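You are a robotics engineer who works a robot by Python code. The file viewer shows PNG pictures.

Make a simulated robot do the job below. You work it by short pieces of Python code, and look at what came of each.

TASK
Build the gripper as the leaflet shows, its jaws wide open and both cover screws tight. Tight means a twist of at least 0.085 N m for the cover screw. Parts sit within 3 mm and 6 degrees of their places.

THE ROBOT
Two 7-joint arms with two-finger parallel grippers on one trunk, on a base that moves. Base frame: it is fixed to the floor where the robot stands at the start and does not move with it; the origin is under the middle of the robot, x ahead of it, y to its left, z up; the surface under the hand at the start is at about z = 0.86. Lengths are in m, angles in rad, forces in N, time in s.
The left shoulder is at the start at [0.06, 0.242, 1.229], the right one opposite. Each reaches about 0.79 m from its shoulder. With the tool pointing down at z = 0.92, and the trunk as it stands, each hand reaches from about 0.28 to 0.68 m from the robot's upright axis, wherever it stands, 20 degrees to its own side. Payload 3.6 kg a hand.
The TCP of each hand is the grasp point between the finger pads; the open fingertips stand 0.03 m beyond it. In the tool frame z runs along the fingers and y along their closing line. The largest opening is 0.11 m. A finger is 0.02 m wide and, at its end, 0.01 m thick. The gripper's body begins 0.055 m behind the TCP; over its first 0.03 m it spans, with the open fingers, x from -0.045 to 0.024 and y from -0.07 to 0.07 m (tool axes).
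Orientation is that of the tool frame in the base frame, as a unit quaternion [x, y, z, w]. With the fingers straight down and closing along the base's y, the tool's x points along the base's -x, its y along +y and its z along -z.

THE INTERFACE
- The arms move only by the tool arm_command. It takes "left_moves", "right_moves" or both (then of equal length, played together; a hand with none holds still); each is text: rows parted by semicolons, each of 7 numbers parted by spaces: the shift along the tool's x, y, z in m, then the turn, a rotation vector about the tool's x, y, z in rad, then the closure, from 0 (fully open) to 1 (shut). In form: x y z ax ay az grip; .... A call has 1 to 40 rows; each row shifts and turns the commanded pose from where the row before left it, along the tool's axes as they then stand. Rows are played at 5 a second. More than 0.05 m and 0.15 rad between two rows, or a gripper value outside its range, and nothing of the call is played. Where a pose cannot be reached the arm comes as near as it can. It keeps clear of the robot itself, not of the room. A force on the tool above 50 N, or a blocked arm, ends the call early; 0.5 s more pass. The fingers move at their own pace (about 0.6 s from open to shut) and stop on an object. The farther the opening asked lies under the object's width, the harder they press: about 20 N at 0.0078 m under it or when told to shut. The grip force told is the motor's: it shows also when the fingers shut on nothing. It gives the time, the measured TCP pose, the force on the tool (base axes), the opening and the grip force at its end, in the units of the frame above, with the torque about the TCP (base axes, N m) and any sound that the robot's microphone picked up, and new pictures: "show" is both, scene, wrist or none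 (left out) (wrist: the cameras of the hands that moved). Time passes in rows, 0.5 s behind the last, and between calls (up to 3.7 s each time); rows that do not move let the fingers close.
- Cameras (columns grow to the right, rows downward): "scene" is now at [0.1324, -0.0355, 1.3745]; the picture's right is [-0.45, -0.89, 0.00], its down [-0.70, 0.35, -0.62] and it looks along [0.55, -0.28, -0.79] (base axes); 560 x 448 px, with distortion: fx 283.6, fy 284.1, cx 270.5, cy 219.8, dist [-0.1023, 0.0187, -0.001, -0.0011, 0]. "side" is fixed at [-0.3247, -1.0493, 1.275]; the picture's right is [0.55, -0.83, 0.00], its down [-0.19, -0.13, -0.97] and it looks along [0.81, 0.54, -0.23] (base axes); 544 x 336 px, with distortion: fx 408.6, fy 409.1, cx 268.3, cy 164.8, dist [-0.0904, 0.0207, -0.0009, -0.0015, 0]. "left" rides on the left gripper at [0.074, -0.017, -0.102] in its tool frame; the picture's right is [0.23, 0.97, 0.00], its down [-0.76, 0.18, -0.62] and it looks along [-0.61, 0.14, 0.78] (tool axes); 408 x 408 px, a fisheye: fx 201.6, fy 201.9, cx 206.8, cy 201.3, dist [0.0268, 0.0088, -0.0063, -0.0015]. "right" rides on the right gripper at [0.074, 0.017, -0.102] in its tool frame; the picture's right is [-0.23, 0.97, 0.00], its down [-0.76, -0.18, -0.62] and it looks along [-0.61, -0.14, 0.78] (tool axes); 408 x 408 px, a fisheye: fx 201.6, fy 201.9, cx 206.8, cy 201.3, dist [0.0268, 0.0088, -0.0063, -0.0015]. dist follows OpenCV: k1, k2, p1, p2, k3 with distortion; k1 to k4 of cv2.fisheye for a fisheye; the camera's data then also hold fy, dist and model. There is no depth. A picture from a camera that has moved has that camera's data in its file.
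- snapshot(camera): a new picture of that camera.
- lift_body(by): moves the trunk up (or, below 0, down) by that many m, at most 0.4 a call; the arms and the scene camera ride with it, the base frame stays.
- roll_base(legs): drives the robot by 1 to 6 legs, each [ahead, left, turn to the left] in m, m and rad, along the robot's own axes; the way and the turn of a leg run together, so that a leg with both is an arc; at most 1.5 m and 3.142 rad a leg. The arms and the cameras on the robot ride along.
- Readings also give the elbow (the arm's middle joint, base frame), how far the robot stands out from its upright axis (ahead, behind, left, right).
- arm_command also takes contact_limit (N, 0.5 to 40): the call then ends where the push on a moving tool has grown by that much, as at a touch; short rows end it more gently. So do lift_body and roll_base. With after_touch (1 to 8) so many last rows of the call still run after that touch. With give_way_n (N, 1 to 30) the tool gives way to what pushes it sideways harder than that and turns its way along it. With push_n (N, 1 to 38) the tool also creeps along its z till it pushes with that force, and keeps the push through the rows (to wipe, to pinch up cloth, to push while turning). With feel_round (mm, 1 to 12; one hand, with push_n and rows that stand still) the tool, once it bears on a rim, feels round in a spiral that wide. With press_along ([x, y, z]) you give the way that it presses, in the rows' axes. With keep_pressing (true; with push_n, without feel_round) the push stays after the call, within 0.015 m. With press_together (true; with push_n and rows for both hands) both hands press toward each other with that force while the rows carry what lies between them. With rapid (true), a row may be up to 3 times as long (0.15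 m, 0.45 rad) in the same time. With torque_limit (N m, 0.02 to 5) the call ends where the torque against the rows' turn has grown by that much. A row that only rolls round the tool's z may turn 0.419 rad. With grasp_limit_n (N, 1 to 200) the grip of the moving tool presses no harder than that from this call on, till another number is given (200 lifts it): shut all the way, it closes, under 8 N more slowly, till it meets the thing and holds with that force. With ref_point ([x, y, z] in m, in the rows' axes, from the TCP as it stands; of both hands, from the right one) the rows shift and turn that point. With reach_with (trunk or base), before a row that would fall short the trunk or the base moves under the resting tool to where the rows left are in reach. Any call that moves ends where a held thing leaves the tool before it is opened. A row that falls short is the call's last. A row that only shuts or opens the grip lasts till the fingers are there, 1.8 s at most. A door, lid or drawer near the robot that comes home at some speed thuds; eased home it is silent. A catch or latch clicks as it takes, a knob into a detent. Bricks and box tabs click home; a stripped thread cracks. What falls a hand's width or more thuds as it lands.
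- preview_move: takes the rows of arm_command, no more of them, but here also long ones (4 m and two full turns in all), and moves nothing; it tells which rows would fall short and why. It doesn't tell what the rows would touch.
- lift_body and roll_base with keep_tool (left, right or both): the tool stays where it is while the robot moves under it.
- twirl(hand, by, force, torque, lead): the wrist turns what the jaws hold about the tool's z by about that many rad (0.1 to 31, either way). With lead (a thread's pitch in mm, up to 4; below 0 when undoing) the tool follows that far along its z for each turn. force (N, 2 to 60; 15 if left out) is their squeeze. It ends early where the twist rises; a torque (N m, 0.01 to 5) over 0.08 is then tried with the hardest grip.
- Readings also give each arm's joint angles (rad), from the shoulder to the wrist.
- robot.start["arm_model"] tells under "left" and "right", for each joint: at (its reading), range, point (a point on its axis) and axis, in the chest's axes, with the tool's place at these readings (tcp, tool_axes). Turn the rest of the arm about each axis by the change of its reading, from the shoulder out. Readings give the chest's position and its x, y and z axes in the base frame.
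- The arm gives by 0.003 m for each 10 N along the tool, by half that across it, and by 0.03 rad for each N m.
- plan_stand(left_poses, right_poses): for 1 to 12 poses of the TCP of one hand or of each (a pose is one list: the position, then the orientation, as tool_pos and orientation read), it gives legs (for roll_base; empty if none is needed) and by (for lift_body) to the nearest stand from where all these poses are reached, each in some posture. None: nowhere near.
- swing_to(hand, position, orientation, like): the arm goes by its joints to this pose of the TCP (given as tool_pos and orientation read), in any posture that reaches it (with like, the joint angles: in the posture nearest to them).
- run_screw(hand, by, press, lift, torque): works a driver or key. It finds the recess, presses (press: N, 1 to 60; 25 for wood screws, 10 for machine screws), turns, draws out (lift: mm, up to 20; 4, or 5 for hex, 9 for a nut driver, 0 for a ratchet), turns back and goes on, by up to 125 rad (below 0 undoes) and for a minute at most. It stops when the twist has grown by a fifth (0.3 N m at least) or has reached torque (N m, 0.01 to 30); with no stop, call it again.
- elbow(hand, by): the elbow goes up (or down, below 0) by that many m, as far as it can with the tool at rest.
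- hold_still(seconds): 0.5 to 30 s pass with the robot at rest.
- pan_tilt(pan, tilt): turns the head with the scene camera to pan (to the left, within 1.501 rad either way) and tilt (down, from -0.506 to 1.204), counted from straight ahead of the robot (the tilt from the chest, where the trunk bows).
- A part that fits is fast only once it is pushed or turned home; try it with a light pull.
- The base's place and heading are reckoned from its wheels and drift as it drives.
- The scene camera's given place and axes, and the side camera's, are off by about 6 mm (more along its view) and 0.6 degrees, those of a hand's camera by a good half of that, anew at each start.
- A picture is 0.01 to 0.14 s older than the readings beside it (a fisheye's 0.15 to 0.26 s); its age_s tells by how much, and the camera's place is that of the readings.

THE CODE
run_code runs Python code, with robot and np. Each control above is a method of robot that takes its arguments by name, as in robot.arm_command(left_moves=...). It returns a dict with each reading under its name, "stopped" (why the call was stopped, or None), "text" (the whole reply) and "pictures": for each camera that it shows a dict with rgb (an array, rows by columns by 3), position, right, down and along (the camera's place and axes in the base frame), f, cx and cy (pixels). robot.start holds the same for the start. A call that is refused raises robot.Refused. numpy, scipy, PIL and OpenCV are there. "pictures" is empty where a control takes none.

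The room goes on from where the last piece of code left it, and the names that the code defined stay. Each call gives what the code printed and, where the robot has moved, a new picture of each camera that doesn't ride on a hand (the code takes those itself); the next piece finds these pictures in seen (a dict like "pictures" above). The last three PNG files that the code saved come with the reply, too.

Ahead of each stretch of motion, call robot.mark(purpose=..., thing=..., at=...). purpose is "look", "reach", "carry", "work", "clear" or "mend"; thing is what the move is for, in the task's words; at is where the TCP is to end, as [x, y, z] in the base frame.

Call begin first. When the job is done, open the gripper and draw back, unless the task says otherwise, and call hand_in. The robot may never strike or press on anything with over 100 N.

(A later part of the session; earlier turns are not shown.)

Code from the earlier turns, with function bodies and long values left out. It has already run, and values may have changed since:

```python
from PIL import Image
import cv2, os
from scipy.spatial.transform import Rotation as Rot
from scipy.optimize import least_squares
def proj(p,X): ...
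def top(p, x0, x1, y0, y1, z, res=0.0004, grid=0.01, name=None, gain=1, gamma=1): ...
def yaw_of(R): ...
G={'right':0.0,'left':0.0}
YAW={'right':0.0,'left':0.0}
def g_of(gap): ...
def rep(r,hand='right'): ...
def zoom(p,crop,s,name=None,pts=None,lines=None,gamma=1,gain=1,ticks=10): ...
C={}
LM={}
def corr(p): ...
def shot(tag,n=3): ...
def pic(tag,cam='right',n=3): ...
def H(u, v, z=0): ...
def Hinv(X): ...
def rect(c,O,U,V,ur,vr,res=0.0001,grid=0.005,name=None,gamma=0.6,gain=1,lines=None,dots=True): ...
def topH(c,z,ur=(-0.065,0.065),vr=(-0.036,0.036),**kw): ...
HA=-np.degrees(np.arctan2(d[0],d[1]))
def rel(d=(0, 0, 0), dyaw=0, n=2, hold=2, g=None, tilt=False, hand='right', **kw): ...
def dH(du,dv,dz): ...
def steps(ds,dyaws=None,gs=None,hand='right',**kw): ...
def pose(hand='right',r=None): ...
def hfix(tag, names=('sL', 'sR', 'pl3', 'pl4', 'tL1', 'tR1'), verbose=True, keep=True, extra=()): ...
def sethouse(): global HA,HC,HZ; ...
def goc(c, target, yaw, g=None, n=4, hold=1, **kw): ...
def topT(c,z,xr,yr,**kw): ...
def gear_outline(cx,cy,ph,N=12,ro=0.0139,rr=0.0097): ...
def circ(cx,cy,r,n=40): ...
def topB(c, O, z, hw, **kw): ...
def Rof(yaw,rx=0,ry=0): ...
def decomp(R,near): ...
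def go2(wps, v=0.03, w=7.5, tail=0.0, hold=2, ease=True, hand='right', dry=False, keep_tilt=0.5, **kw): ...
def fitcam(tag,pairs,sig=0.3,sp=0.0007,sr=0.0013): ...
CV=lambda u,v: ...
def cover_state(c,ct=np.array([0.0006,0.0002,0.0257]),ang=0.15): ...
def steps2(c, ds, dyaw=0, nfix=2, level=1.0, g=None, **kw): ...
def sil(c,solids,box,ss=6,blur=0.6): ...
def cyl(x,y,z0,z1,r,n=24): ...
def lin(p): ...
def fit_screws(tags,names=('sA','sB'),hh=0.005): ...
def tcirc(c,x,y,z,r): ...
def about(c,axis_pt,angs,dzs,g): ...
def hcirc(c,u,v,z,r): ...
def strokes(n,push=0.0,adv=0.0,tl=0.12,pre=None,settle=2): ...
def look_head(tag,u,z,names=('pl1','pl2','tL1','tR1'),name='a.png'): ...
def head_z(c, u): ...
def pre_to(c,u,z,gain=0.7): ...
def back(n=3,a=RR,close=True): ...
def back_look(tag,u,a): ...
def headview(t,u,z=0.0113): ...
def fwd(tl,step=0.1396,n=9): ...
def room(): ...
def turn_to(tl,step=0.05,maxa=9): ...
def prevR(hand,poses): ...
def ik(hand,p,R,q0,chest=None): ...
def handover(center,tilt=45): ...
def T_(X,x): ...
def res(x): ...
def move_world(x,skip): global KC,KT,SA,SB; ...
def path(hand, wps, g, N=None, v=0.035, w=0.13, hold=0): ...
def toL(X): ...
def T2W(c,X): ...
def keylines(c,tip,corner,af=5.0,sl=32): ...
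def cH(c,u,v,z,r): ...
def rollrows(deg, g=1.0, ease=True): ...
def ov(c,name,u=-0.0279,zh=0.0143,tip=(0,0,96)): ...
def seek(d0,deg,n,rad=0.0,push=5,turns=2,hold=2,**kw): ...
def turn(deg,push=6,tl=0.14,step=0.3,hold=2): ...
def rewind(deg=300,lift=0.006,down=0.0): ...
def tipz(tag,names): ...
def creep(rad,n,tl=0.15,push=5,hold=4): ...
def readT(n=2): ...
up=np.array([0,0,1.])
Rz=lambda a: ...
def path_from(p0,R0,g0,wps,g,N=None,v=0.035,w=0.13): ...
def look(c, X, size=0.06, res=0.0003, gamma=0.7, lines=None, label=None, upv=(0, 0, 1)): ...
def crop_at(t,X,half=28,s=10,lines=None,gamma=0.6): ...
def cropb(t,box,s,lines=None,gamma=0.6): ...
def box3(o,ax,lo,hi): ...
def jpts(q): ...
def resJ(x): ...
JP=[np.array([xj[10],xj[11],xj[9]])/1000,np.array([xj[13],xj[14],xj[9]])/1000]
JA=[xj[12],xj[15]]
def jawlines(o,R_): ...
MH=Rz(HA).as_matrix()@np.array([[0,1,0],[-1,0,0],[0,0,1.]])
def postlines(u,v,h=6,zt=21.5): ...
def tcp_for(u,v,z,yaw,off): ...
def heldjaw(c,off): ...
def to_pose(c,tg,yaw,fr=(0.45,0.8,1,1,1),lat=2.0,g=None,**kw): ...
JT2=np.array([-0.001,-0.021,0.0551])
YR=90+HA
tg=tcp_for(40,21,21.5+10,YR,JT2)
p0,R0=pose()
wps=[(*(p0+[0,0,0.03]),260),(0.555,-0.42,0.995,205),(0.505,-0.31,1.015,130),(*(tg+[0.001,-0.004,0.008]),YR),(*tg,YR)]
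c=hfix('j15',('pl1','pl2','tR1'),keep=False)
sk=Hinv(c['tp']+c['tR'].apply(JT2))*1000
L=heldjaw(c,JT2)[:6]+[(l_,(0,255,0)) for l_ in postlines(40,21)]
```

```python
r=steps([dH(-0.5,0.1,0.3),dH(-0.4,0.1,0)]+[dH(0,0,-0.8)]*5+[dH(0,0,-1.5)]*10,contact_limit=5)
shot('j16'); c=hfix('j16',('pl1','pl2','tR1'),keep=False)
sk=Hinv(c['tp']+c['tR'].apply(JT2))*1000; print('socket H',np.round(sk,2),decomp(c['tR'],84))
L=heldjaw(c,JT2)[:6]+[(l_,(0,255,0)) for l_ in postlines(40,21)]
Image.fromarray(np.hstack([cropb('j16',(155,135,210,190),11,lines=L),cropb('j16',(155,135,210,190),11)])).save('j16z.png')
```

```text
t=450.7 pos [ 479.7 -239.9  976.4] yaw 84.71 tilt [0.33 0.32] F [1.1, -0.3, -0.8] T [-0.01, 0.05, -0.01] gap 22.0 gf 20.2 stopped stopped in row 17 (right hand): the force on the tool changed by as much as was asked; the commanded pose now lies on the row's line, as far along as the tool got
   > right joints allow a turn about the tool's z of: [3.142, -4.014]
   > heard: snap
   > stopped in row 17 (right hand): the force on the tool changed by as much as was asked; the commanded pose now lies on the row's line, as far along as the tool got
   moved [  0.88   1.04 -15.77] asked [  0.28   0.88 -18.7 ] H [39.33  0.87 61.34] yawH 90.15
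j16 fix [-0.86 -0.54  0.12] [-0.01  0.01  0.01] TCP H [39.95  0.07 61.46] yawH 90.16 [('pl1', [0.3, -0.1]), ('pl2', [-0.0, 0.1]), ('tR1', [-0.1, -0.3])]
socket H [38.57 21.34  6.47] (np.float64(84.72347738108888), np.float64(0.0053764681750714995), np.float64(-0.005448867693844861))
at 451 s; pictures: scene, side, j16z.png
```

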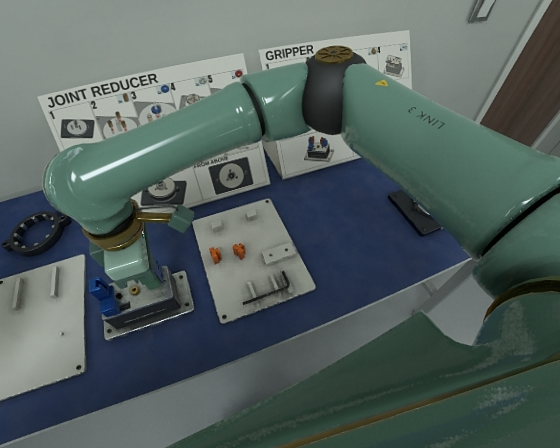

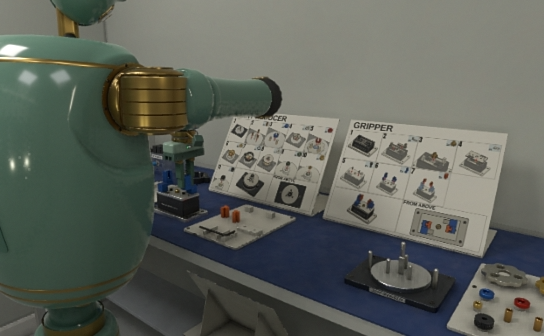

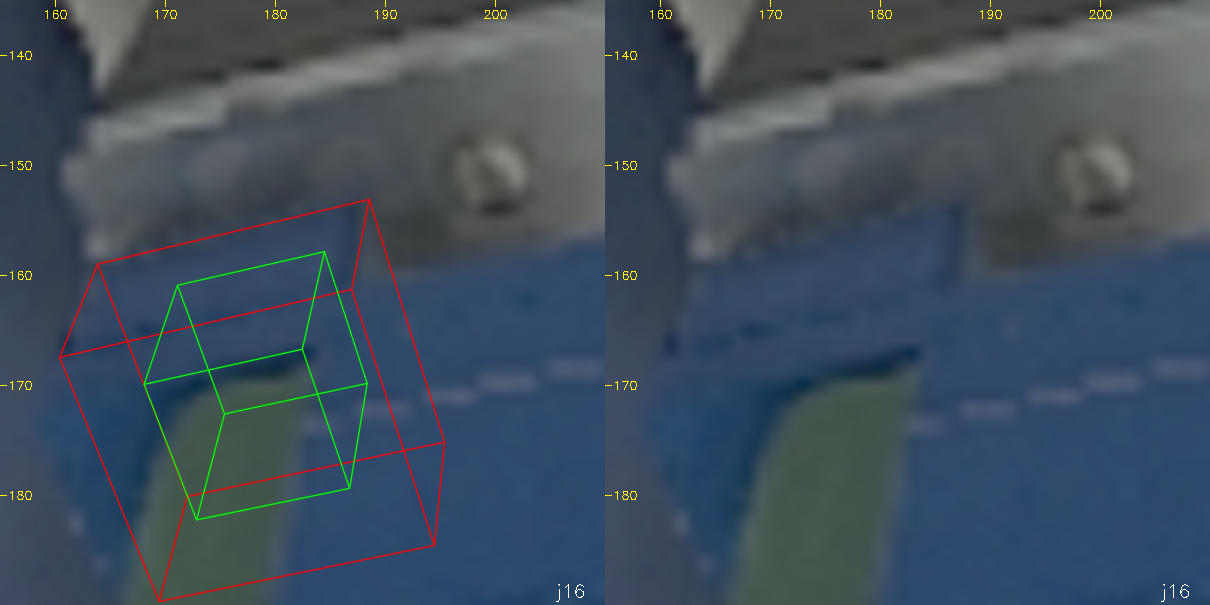

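```python
robot.mark(purpose='work',thing='right jaw',at=(c['tp']+dH(1.4,0,0.5)).tolist())
r=steps([dH(1.2,0,0),dH(0.9,0,0.7),dH(0.6,0,0.7),dH(0,0,0),dH(0,0,0),dH(0,0,0)])
shot('j17'); c=hfix('j17',('pl1','pl2','tR1'),keep=False)
J2_final=Hinv(c['tp']+c['tR'].apply(JT2))*1000
print('socket H',np.round(J2_final,2),r.get('right_mean force'))
```

```text
t=451.9 pos [ 480.1 -239.8  976.7] yaw 84.93 tilt [0.17 0.31] F [3.0, 7.7, -3.7] T [0.22, -0.07, 0.1] gap 21.7 gf 20.2 stopped None
   > right joints allow a turn about the tool's z of: [3.142, -4.014]
   moved [0.35 0.14 0.31] asked [-0.26 -2.69  1.4 ] H [39.16  1.21 61.65] yawH 90.36
j17 fix [-1.4  -1.28  0.13] [-0.02  0.02  0.  ] TCP H [ 4.056e+01 -6.000e-02  6.177e+01] yawH 90.37 [('pl1', [0.2, -0.2]), ('pl2', [-0.0, 0.1]), ('tR1', [0.1, -0.2])]
socket H [39.13 21.05  6.73] [2.75, 6.67, -4.25]
at 452 s; pictures: scene, side
```

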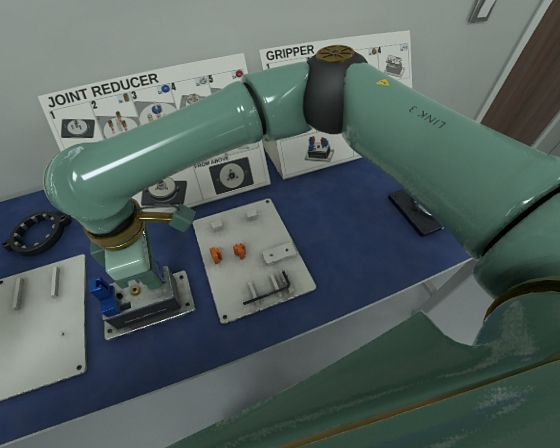

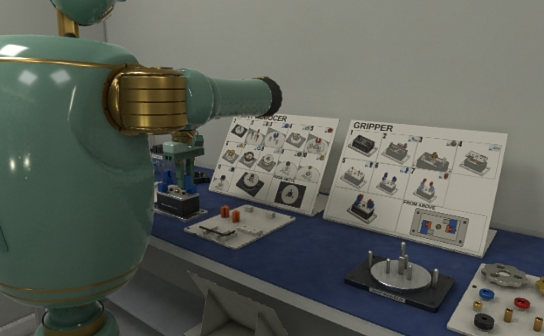

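```python
ims=[]
for t in ['j1','j3','j10','j13','r51','r27']:
    ims.append(top(C[t],0.495,0.545,-0.425,-0.33,0.895,res=0.00017,grid=0.01,gamma=0.7)); cv2.putText(ims[-1],t,(250,290),0,0.6,(255,255,255),1)
Image.fromarray(np.vstack([np.hstack(ims[i:i+2]) for i in (0,2,4)])).save('m.png')
```

```text
at 452 s; pictures: m.png
```

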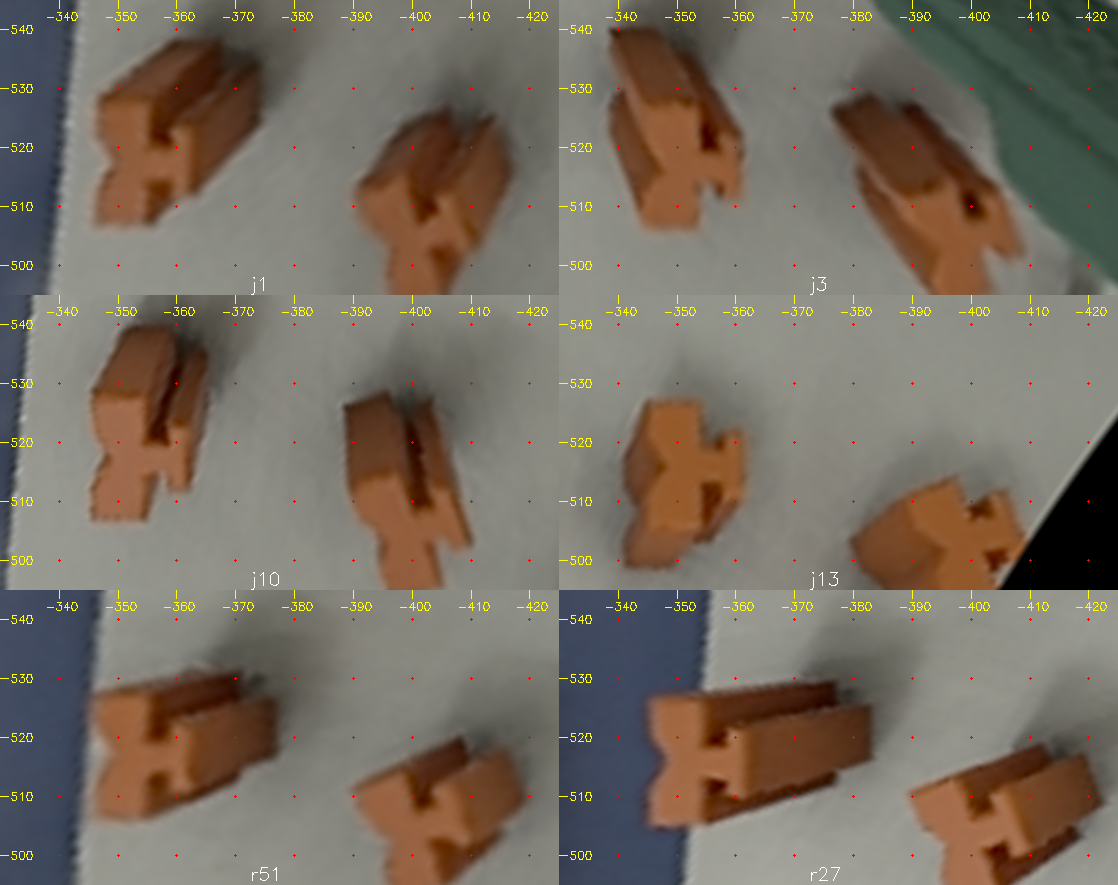

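```python
def padpoly(q):
    W,D,vw,vd,nw,nl,hw,ht=q[:8]
    return np.array([(-W,0),(-W,D),(-vw,D),(0,D-vd),(vw,D),(W,D),(W,0),(nw,0),(nw,-nl),(hw,-nl),(hw,-nl-ht),(-hw,-nl-ht),(-hw,-nl),(-nw,-nl),(-nw,0)])
def prism_sil(c,o,R_,poly,h,box,ss=8):
    n=len(poly); lo=proj(c,o+R_.apply(np.c_[poly,np.zeros(n)]/1000)); hi=proj(c,o+R_.apply(np.c_[poly,np.full(n,h)]/1000))
    im=np.zeros(((box[3]-box[1])*ss,(box[2]-box[0])*ss),np.uint8)
    T=lambda p:np.round(((p-box[:2]+0.5)*ss-0.5)*16).astype(np.int32)
    cv2.fillPoly(im,[T(lo)],255,cv2.LINE_AA,4); cv2.fillPoly(im,[T(hi)],255,cv2.LINE_AA,4)
    for i in range(n):
        j=(i+1)%n; cv2.fillPoly(im,[T(np.array([lo[i],lo[j],hi[j],hi[i]]))],255,cv2.LINE_AA,4)
    return cv2.GaussianBlur(cv2.resize(im.astype(np.float32)/255,None,fx=1/ss,fy=1/ss,interpolation=cv2.INTER_AREA),(0,0),0.7)
def orange(c,box):
    a=c['rgb'][box[1]:box[3],box[0]:box[2]].astype(np.float32); s=(a[...,0]-a[...,2])/(a.sum(2)+1e-3)
    return np.clip((s-0.03)/0.2,0,1)
hfix('j1',('tR1','hA','hB'),keep=False)
views=[(t,j) for t in ['j1','j3','j10','r51','r27','r43','k24'] for j in (0,1)]+[('j13',0)]
q0=np.array([11,9,7,3,2.5,4,6,3.5,28.5, 516.6,-354.5,0, 503.5,-402,-24.])
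VB={}
for t,j in views:
    o=np.array([q0[9+3*j],q0[10+3*j],865])/1000; pp=padpoly(q0); R_=Rz(q0[11+3*j])
    uv=np.vstack([proj(C[t],o+R_.apply(np.c_[pp,np.full(len(pp),h)]/1000)) for h in (0,28.5)])
    VB[t,j]=np.r_[np.floor(uv.min(0))-4,np.ceil(uv.max(0))+4].astype(int)
def resP(x,show=False):
    out=[]; ims=[]
    for t,j in views:
        o=np.array([x[9+3*j],x[10+3*j],865])/1000; b=VB[t,j]
        m=prism_sil(C[t],o,Rz(x[11+3*j]),padpoly(x),x[8],b); d=orange(C[t],b); out.append((m-d).ravel())
    return np.r_[np.concatenate(out),(x[:8]-q0[:8])*0.3]
s=least_squares(lambda d:resP(q0+d-100),np.full(len(q0),100.),diff_step=0.003,loss='soft_l1',f_scale=0.3,max_nfev=25); qp=q0+s.x-100
print(np.round(qp,2))
def padlines(o,R_,q=None):
    q=qp if q is None else q; pp=padpoly(q); pp=np.vstack([pp,pp[:1]]); n=len(pp)
    return [o+R_.apply(np.c_[pp,np.full(n,q[8])]/1000),(o+R_.apply(np.c_[pp,np.zeros(n)]/1000),(0,255,255))]
PP=[np.array([qp[9+3*j],qp[10+3*j],865])/1000 for j in (0,1)]; PA=[qp[11],qp[14]]
ims=[look(C[t],PP[j]+[0,0,0.014],0.024,0.00016,lines=padlines(PP[j],Rz(PA[j])),label=t) for j in (0,1) for t in ['j1','j10','r27','k24']]
Image.fromarray(np.vstack([np.hstack(ims[:4]),np.hstack(ims[4:])])).save('m.png')
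```

```text
j1 fix [ 0.08  0.05 -0.45] [-0.02 -0.02 -0.  ] TCP H [310.85 113.58 114.06] yawH -114.58 [('tR1', [0.5, -0.0]), ('hA', [-0.1, 0.1]), ('hB', [-0.2, -0.2])]
[ 1.0900e+01  1.0000e+01  5.0700e+00  2.5700e+00  6.7000e+00  5.0400e+00
  5.8300e+00  2.1500e+00  2.9270e+01  5.1630e+02 -3.5475e+02  3.9000e-01
  5.0418e+02 -4.0178e+02  2.0400e+01]
at 452 s; pictures: m.png
```

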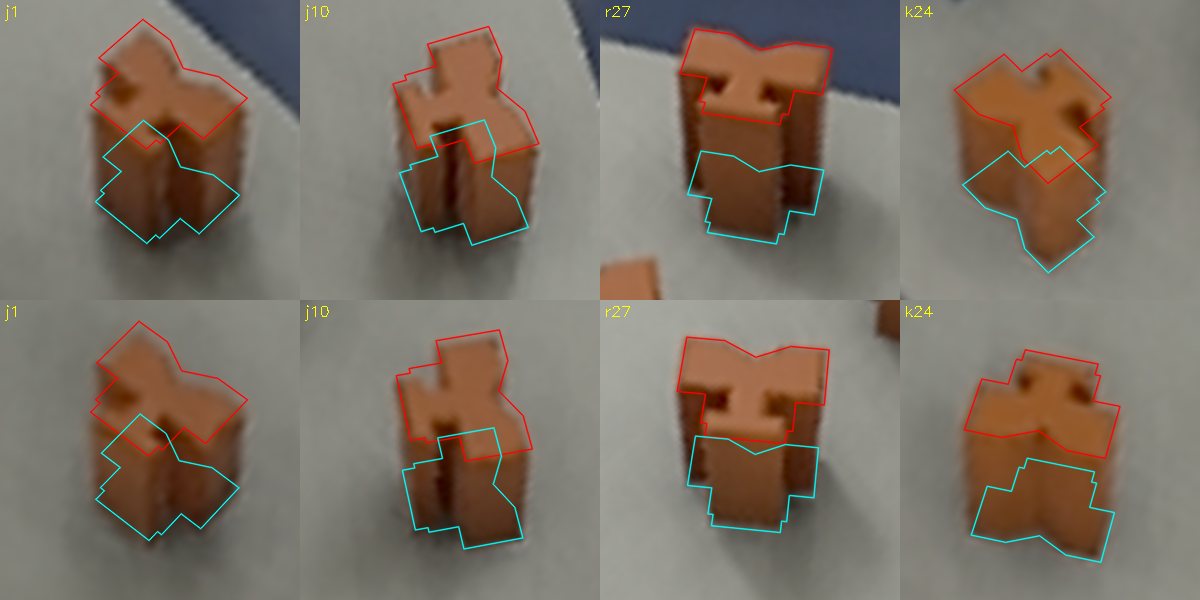

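```python
def jtop(t,o,R_,z=57,**kw):
    O=o+R_.apply([0,0,z/1000]); return rect(C[t],O,R_.apply([1,0,0]),R_.apply([0,1,0]),(0.006,0.036),(-0.012,0.015),res=0.00008,grid=0.005,gamma=0.6,**kw)
def ptop(t,j,z=28.5):
    R_=Rz(PA[j]); O=PP[j]+[0,0,z/1000]; return rect(C[t],O,R_.apply([1,0,0]),R_.apply([0,1,0]),(-0.015,0.015),(-0.012,0.015),res=0.00008,grid=0.005,gamma=0.6)
a=[jtop('r43',JP[1],Rz(JA[1])),jtop('j4',JP[0],Rz(JA[0])),jtop('j11',JP[1],Rz(JA[1]))]
b=[ptop('r27',0),ptop('r27',1),ptop('r43',1)]
Image.fromarray(np.vstack([np.hstack(a),np.hstack(b)])).save('m.png')
```

```text
at 452 s; pictures: m.png
```

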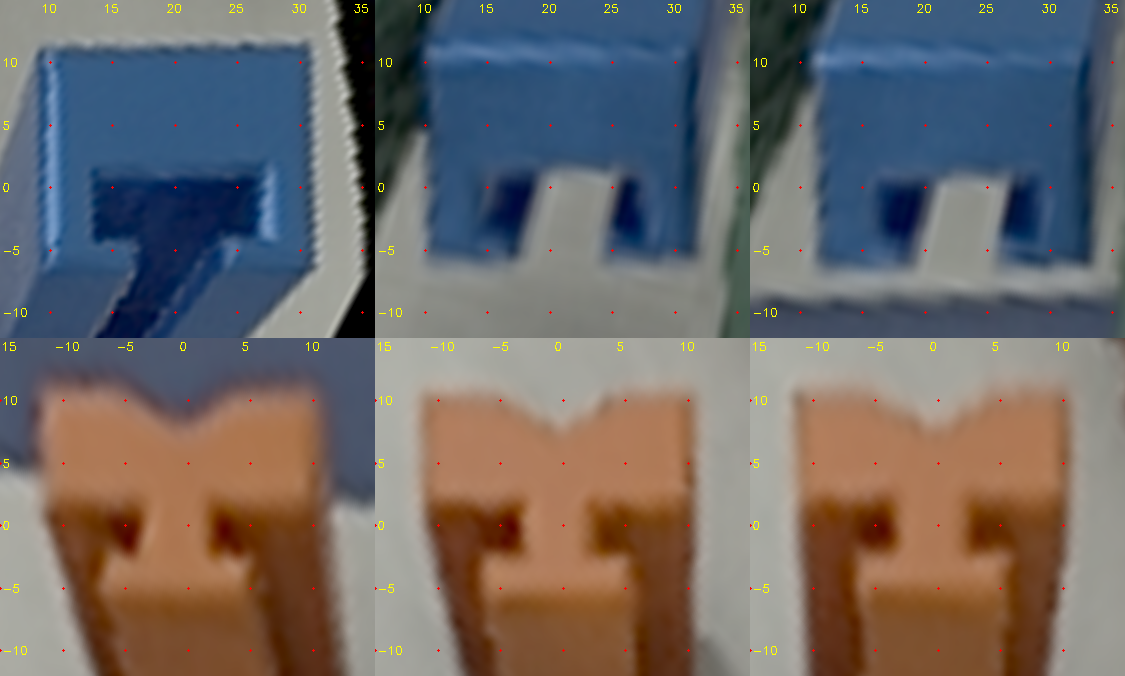

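```python
qp=np.array([11,9.2,5.5,2.8,2.8,3.8,6,3.7,29.5]); PP=[PP[j]+Rz(PA[j]).apply([0,0.0008,0]) for j in (0,1)]   # origin: body's back face, bottom
PG=[PP[j]+Rz(PA[j]).apply([0,0.0115,0.0445]) for j in (0,1)]; PY=[90+PA[0],90+PA[1]]
robot.mark(purpose='clear',thing='right jaw',at=(c['tp']+up*0.045).tolist())
p0,R0=pose(); d=R0.inv().apply(dH(-1.8,0,-0.8))
r=robot.arm_command(right_moves='%.5f %.5f %.5f 0 0 0 1; 0 0 0 0 0 0 %.4f'%(*d,g_of(0.034))); G['right']=g_of(0.034); rep(r)
robot.mark(purpose='reach',thing='right pad',at=PG[0].tolist())
p0,R0=pose()
wps=[(*(p0+[0,0,0.038]),YR),(*(p0+[0.008,-0.035,0.046]),YR+1),(*(PG[0]+[-0.002,0.008,0.075]),PY[0]),(*(PG[0]+up*0.028),PY[0])]
go2(wps,dry=True)
r=go2(wps,v=0.028,hold=3)
c=shot('p1'); zoom(c,(0,0,408,408),2.2,'p1.png',gamma=0.8,ticks=50,pts=[proj(c,LM[n]) for n in ('pl1','pl2','tR1','tR2','hA','hB')])
Image.fromarray(cropb('p1',(160,100,250,190),10,lines=padlines(PP[0],Rz(PA[0])))).save('p1z.png')
```

```text
t=453.0 pos [ 478.4 -241.4  977.9] yaw 84.45 tilt [-0.09 -0.01] F [0.5, -0.5, 0.2] T [-0.01, -0.04, 0.0] gap 33.8 gf 0.0 stopped None
   > right joints allow a turn about the tool's z of: [3.142, -4.014]
11 every row is in reach
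t=455.6 pos [ 518.6 -342.6  938.3] yaw 90.36 tilt [-0.19  0.06] F [-0.1, 0.4, 0.3] T [0.02, 0.0, 0.02] gap 33.8 gf 0.2 stopped None
   > right joints allow a turn about the tool's z of: [3.142, -3.491]
at 456 s; pictures: scene, side, p1.png, p1z.png
```

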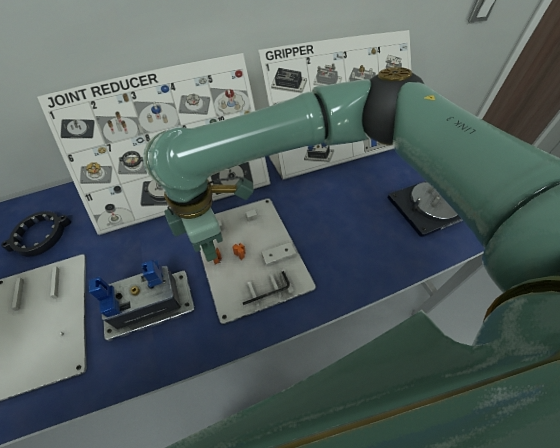

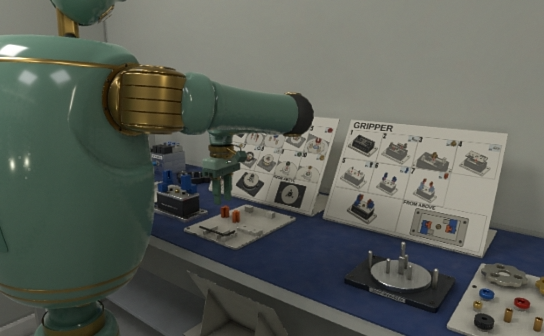

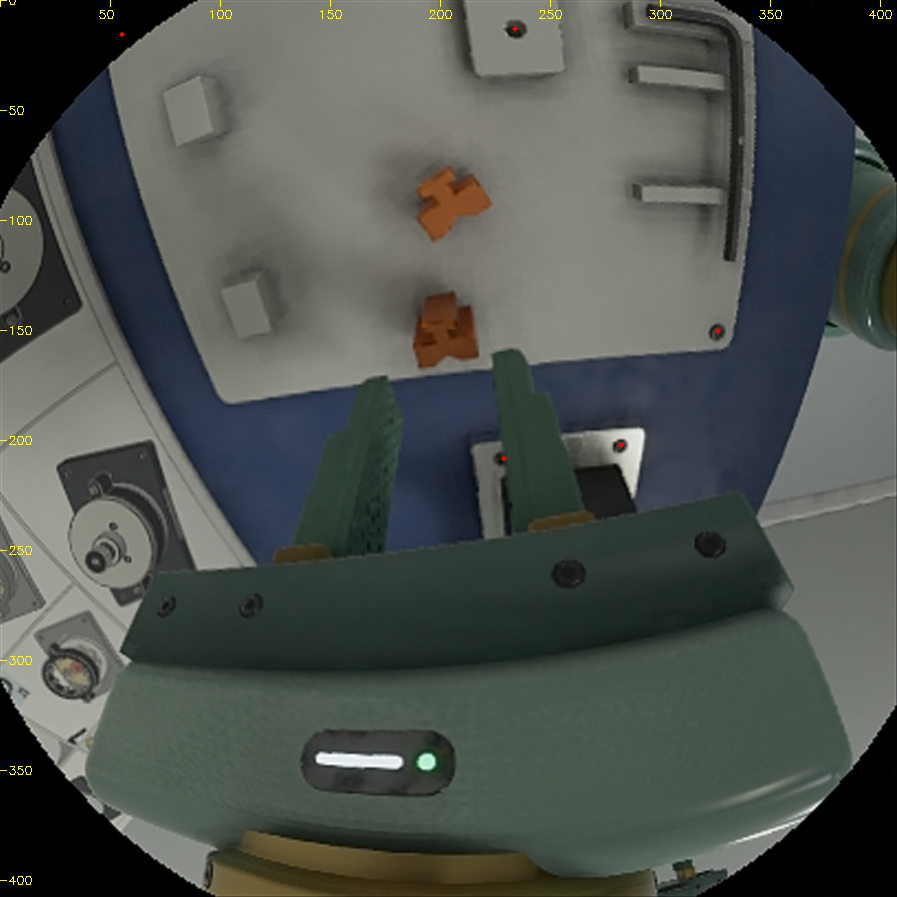

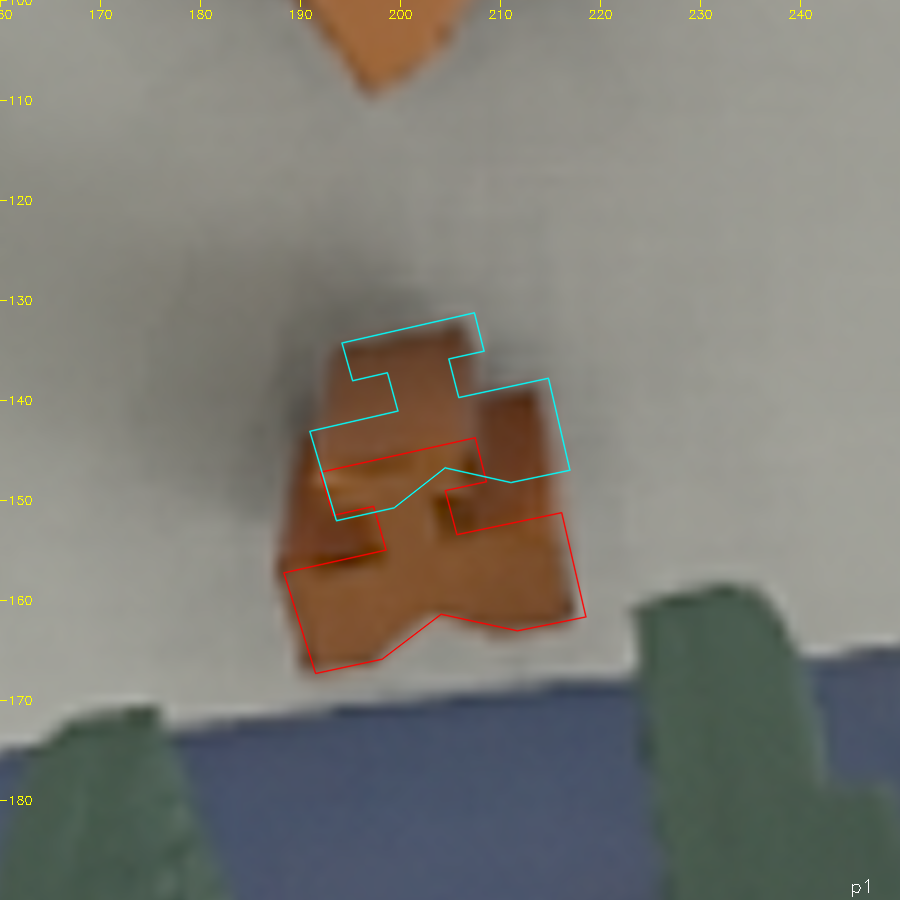

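```python
c=hfix('p1',('pl1','tR1','hA'),keep=False)
def fitpad(c,o,a,free=(0,1,2),mask=None):
    pp=padpoly(qp); uv=np.vstack([proj(c,o+Rz(a).apply(np.c_[pp,np.full(len(pp),h)]/1000)) for h in (0,29.5)])
    b=np.r_[np.floor(uv.min(0))-5,np.ceil(uv.max(0))+5].astype(int); d=orange(c,b)
    f=lambda x:(prism_sil(c,o+np.r_[x[:2]-100,0]/1000,Rz(a+x[2]-100),pp,qp[8],b)-d).ravel()
    s=least_squares(f,np.full(3,100.),diff_step=0.003,loss='soft_l1',f_scale=0.3); x=s.x-100
    return o+np.r_[x[:2],0]/1000,a+x[2],x
for j in (0,1):
    PP[j],PA[j],x=fitpad(c,PP[j],PA[j]); print(j,np.round(PP[j]*1000,2),round(PA[j],2),np.round(x,2))
Image.fromarray(cropb('p1',(175,65,235,175),10,lines=padlines(PP[0],Rz(PA[0]))+padlines(PP[1],Rz(PA[1])))).save('p1z.png')
```

```text
p1 fix [-0.25 -0.31 -0.16] [0.   0.01 0.07] TCP H [138.19  49.09  23.11] yawH 95.87 [('pl1', [0.7, -0.3]), ('tR1', [0.2, 0.0]), ('hA', [-0.4, 0.1])]
0 [ 517.01 -354.1   865.  ] 0.5 [ 0.71 -0.15  0.12]
1 [ 504.65 -400.98  865.  ] 20.41 [0.76 0.06 0.01]
at 456 s; pictures: p1z.png
```

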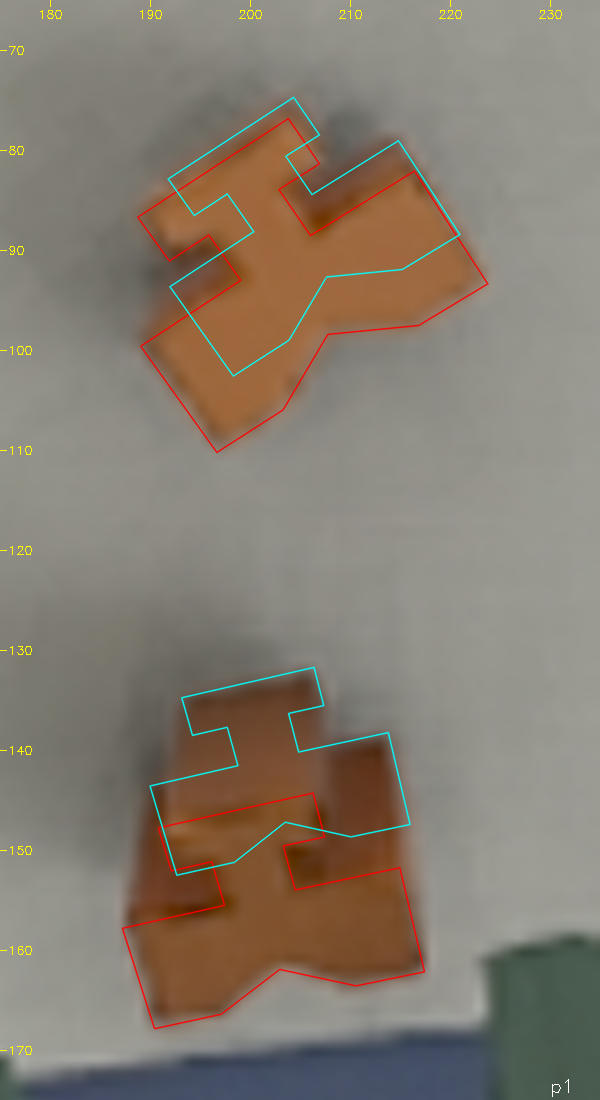

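```python
PG=[PP[j]+Rz(PA[j]).apply([0,0.0115,0.0445]) for j in (0,1)]; PY=[90+PA[0],90+PA[1]]
r=to_pose(c,PG[0],PY[0],fr=(0.15,0.45,0.75,0.93,1,1,1),g=g_of(0.031))
shot('p2'); c=hfix('p2',('pl1','tR1'),keep=False)
o,a,x=fitpad(c,PP[0],PA[0]); q=Rz(-a).apply(c['tp']-o)*1000; print('TCP in pad frame',np.round(q,2),'yaw',round(yaw_of(c['tR'])-a,2),np.round(x,2))
Image.fromarray(cropb('p2',(165,125,245,205),10,lines=padlines(o,Rz(a)))).save('p2z.png')
```

```text
t=457.8 pos [ 517.4 -342.5  909.6] yaw 90.33 tilt [ 0.14 -0.13] F [0.3, -0.4, 0.0] T [0.01, -0.01, 0.02] gap 31.7 gf 0.0 stopped None
   > right joints allow a turn about the tool's z of: [2.793, -3.316]
p2 fix [-1.09 -0.65 -0.34] [-0.01  0.    0.02] TCP H [138.59  47.15  -5.81] yawH 95.79 [('pl1', [0.2, -0.2]), ('tR1', [-0.0, -0.0])]
TCP in pad frame [ 0.1  11.33 44.23] yaw 89.09 [-0.5  -0.34  0.76]
at 458 s; pictures: scene, side, p2z.png
```

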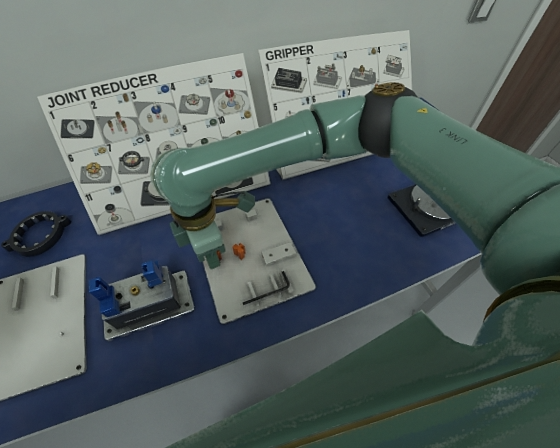

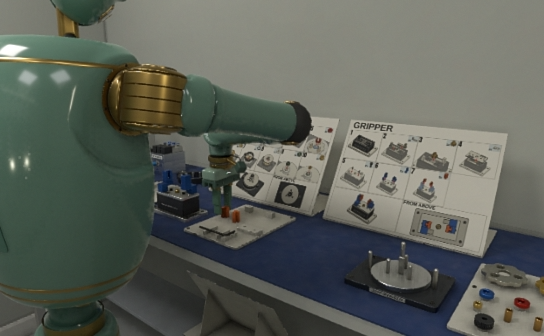

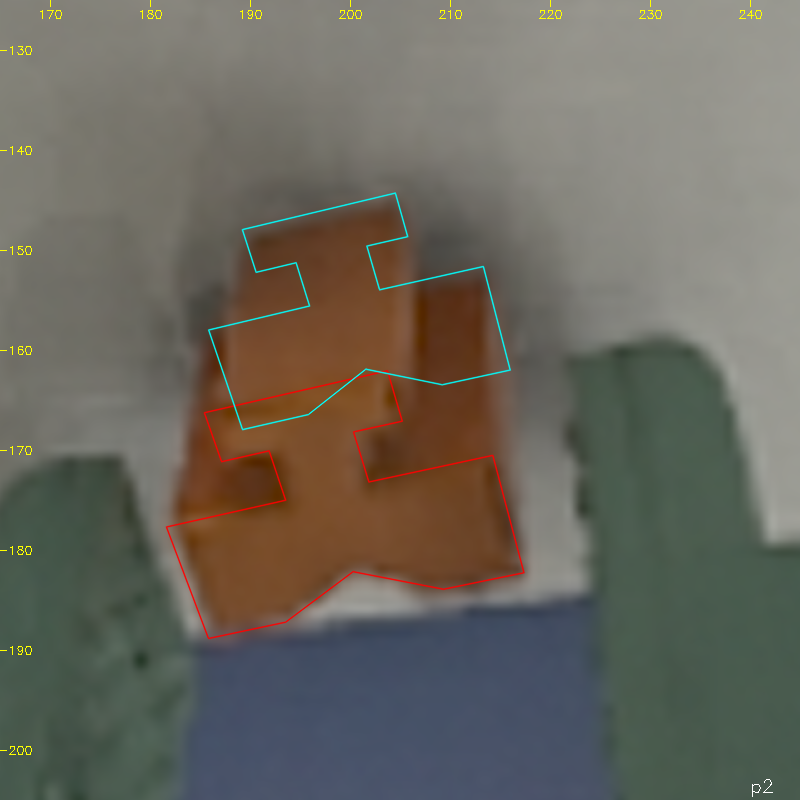

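```python
r=robot.arm_command(right_moves='0 0 0 0 0 0 %.4f; 0 0 0 0 0 0 1; 0 0 0 0 0 0 1'%g_of(0.024)); G['right']=1.0; rep(r)
shot('p3'); c=hfix('p3',('pl1','tR1'),keep=False)
o,a,x=fitpad(c,PP[0],PA[0]); q=Rz(-a).apply(c['tp']-o)*1000; print('TCP in pad frame',np.round(q,2),'yaw',round(yaw_of(c['tR'])-a,2),np.round(x,2))
PT=c['tR'].inv().apply(o-c['tp']); print('pad origin in tool',np.round(PT*1000,2))
Image.fromarray(np.hstack([cropb('p3',(170,135,230,200),10,lines=padlines(o,Rz(a))),cropb('p3',(170,135,230,200),10)])).save('p3z.png')
```

```text
t=459.0 pos [ 516.6 -342.7  910. ] yaw 90.33 tilt [ 0.06 -0.12] F [-0.5, 0.1, 0.7] T [0.0, 0.03, -0.01] gap 21.1 gf 20.1 stopped None
   > right joints allow a turn about the tool's z of: [2.793, -3.316]
p3 fix [-0.48  0.08 -0.31] [-0.   -0.    0.01] TCP H [138.12  46.88  -5.34] yawH 95.78 [('pl1', [0.4, -0.3]), ('tR1', [-0.3, 0.2])]
TCP in pad frame [-0.72 11.8  44.69] yaw 89.0 [ 0.12 -0.29  0.83]
pad origin in tool [11.68 -0.87 44.72]
at 459 s; pictures: scene, side, p3z.png
```

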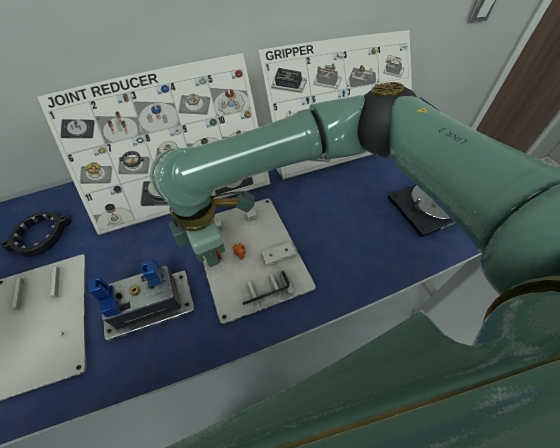

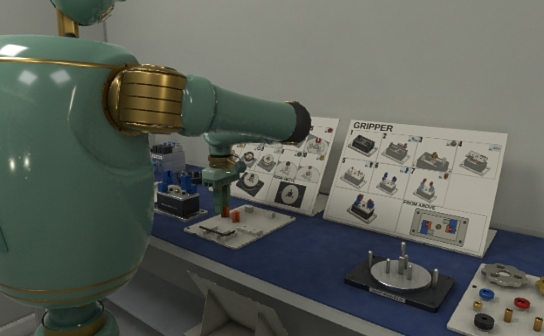

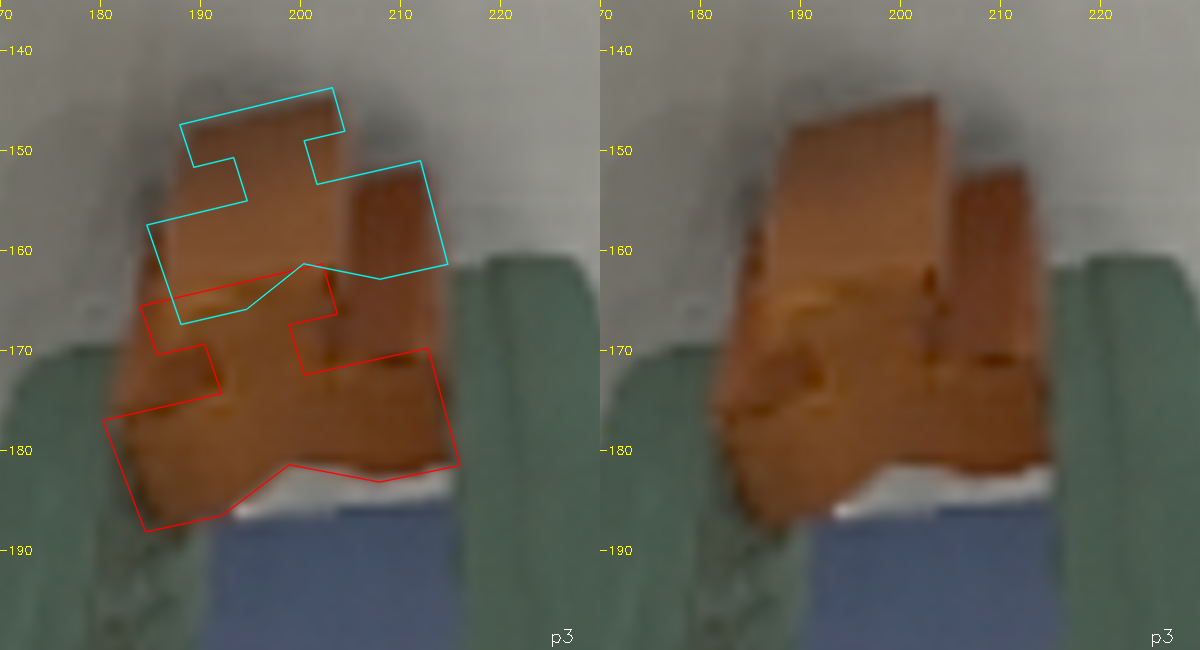

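```python
PT=np.array([0.01168,-0.0007,0.0447]); RPT=Rot.from_matrix(np.array([[0,-1,0],[-1,0,0],[0,0,-1.]]))  # pad axes (a,b,z) in the tool frame
print(np.round((c['tR']*RPT).as_matrix(),2))
tg=tcp_for(31.95,0.05,63.7+8,YR,PT)
robot.mark(purpose='carry',thing='right pad',at=tcp_for(31.95,0.05,35,YR,PT).tolist())
p0,R0=pose()
wps=[(*(p0+[0,0,0.05]),YAW['right']),(0.502,-0.30,1.035,YR+2),(*(tg+[0.001,-0.008,0.011]),YR),(*tg,YR)]
go2(wps,dry=True)
r=go2(wps,v=0.028,hold=3)
c=shot('p4'); zoom(c,(0,0,408,408),2.2,'p4.png',gamma=0.8,ticks=50,pts=[proj(c,LM[n]) for n in ('pl1','pl2','tR1','hA','hB')])
c=hfix('p4',('pl1','pl2','tR1'),keep=False)
print('pad origin H',np.round(Hinv(c['tp']+c['tR'].apply(PT))*1000,2),decomp(c['tR'],84))
def jawtop(c,side,ju=39.2,jv=0.05,z=63.7,**kw):
    # rectified top of a mounted jaw: picture right=tool +y, up=tool +x (outward)
    O=H(side*ju/1000,jv/1000,z/1000); U=-side*MH[:,1]; V=side*MH[:,0]
    return rect(c,O,U,V,(-0.016,0.016),(-0.012,0.016),res=0.00005,grid=0.005,gamma=0.6,**kw)
SL=[[(-11,11),(11,11),(11,-6.6),(3.3,-6.6),(3.3,-4),(7.15,-4),(7.15,0.8),(-7.15,0.8),(-7.15,-4),(-3.3,-4),(-3.3,-6.6),(-11,-6.6),(-11,11)]]; SL=[np.array(s)/1000 for s in SL]
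Image.fromarray(np.hstack([jawtop(c,1,lines=SL),jawtop(c,1)])).save('p4t.png')
Image.fromarray(np.hstack([cropb('p4',(170,115,230,200),10,lines=padlines(c['tp']+c['tR'].apply(PT),c['tR']*RPT)),cropb('p4',(170,115,230,200),10)])).save('p4z.png')
```

```text
[[ 1.   -0.01 -0.  ]
 [ 0.01  1.    0.  ]
 [ 0.   -0.    1.  ]]
13 every row is in reach
t=461.9 pos [ 478.2 -220.8 1030.8] yaw 84.91 tilt [0.1  0.07] F [0.0, 0.9, 0.2] T [-0.01, -0.03, -0.05] gap 21.1 gf 19.9 stopped None
   > right joints allow a turn about the tool's z of: [3.142, -4.189]
p4 fix [-0.82  0.52  0.04] [ 0.01  0.02 -0.  ] TCP H [ 20.    -3.27 115.77] yawH 90.35 [('pl1', [0.2, 0.1]), ('pl2', [0.2, 0.1]), ('tR1', [0.0, -0.1])]
pad origin H [31.61 -2.44 71.05] (np.float64(84.90833913425894), np.float64(0.0014468367678041514), np.float64(-0.0013915419075407579))
at 462 s; pictures: scene, side, p4.png, p4t.png, p4z.png
```

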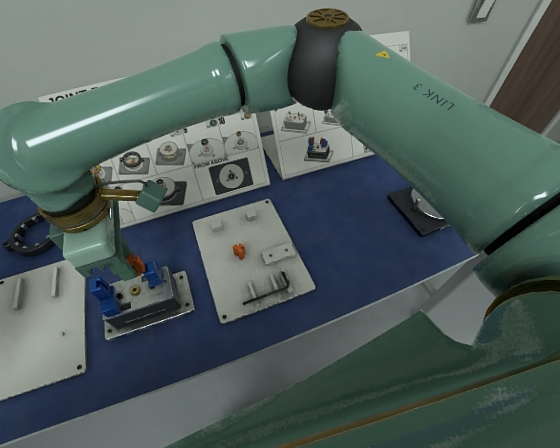

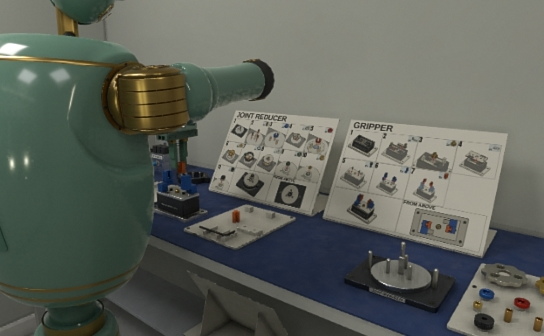

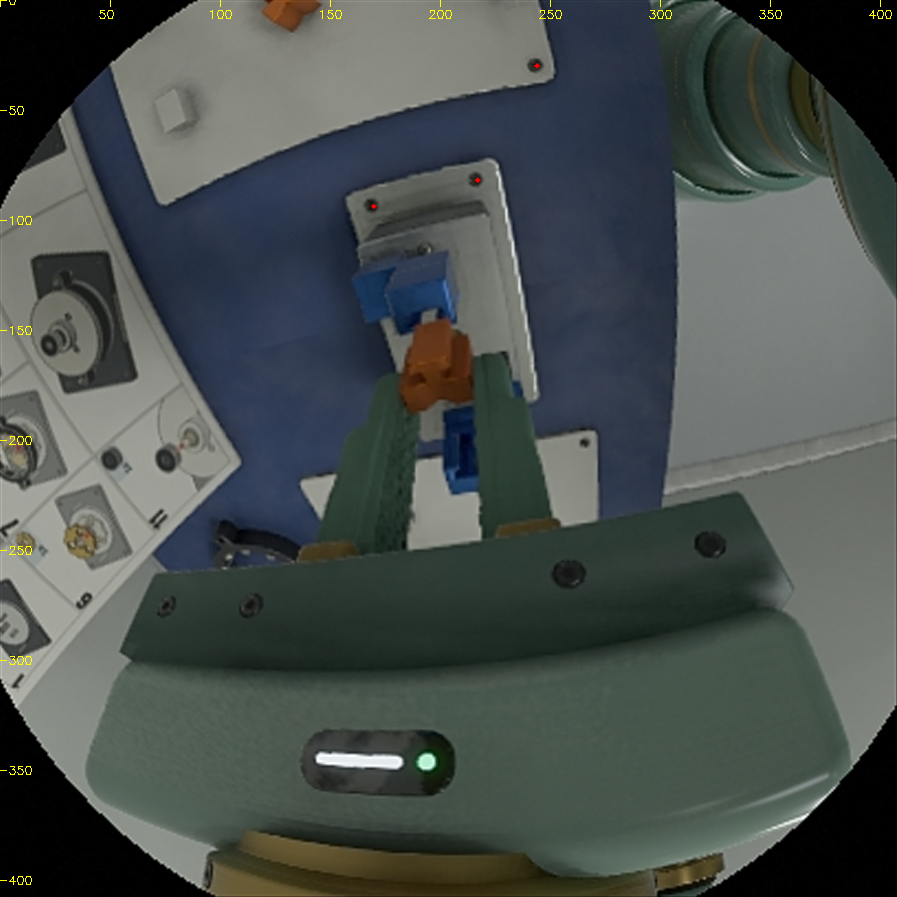

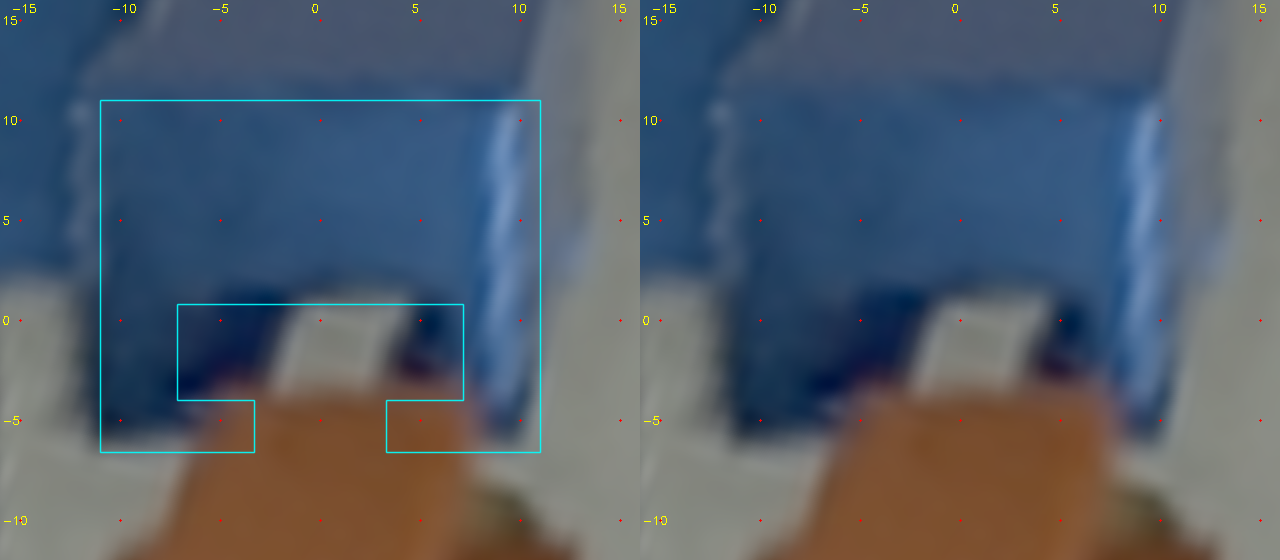

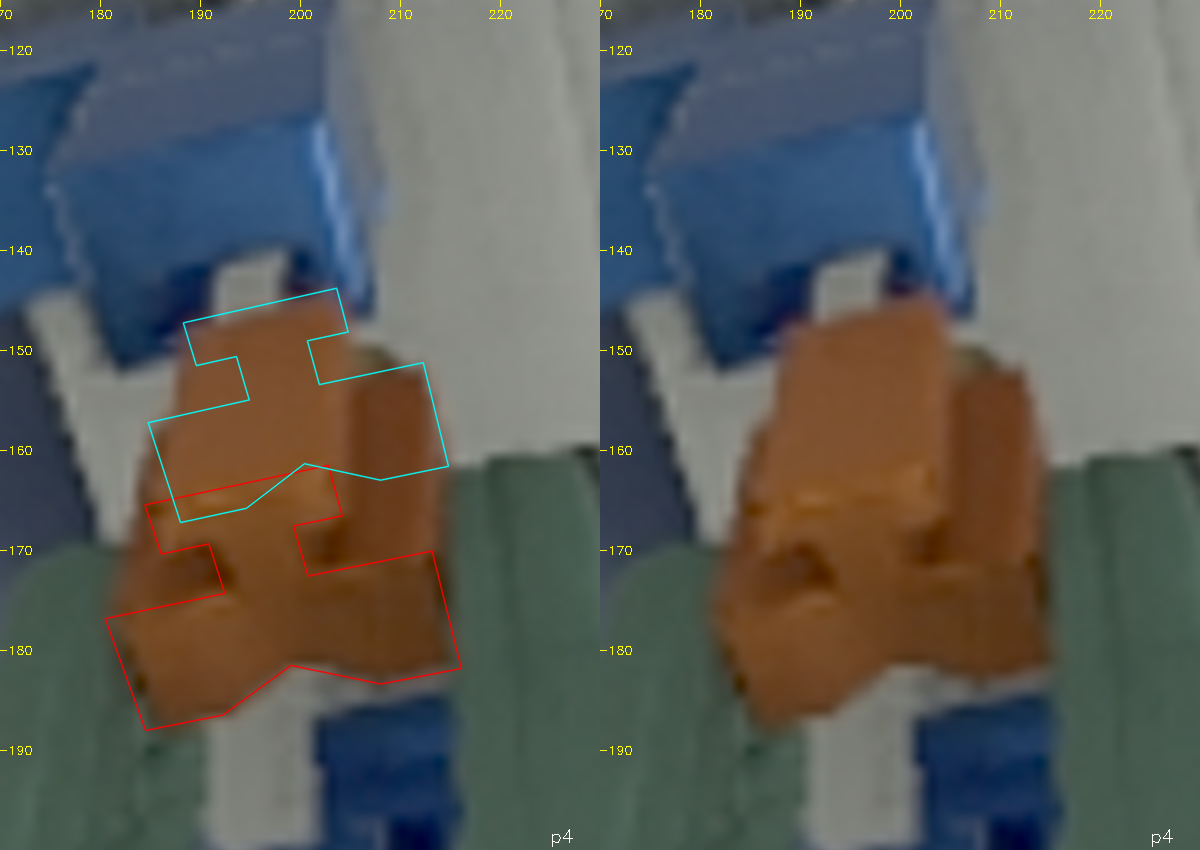

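```python
r=to_pose(c,tcp_for(32.65,0.8,63.7+2.5,YR,PT),YR)
shot('p5'); c=hfix('p5',('pl1','pl2','tR1'),keep=False)
def padrep(c,side,tag,ju=39.7,jv=0.65):
    o=Hinv(c['tp']+c['tR'].apply(PT))*1000; print('pad origin H',np.round(o,2),'yawH %.2f'%(yaw_of(c['tR'])-HA),np.round(np.degrees(decomp(c['tR'],84)[1:]),2))
    pp=padpoly(qp); pp=np.vstack([pp,pp[:1]]); W=Hinv_(c['tp']+c['tR'].apply(PT)+(c['tR']*RPT).apply(np.c_[pp,np.zeros(len(pp))]/1000))
    foot=np.c_[-side*(W[:,1]-jv/1000),side*W[:,0]-ju/1000]
    Image.fromarray(np.hstack([jawtop(c,side,ju,jv,lines=SL+[(foot,(255,0,0))]),jawtop(c,side,ju,jv)])).save(tag+'t.png'); return o
Hinv_=lambda X:np.array([Hinv(x) for x in X])
o=padrep(c,1,'p5')
```

```text
t=463.0 pos [ 483.  -222.8 1025.6] yaw 84.37 tilt [0.07 0.06] F [-0.3, 0.6, -0.8] T [0.0, 0.01, 0.03] gap 21.1 gf 20.4 stopped None
   > right joints allow a turn about the tool's z of: [3.142, -4.189]
p5 fix [-0.77  0.26  0.01] [0.01 0.02 0.  ] TCP H [ 21.83   1.72 110.53] yawH 89.82 [('pl1', [0.3, -0.0]), ('pl2', [0.2, 0.2]), ('tR1', [-0.1, -0.1])]
pad origin H [33.46  2.42 65.82] yawH 89.82 [ 0.06 -0.06]
at 463 s; pictures: scene, side, p5t.png
```

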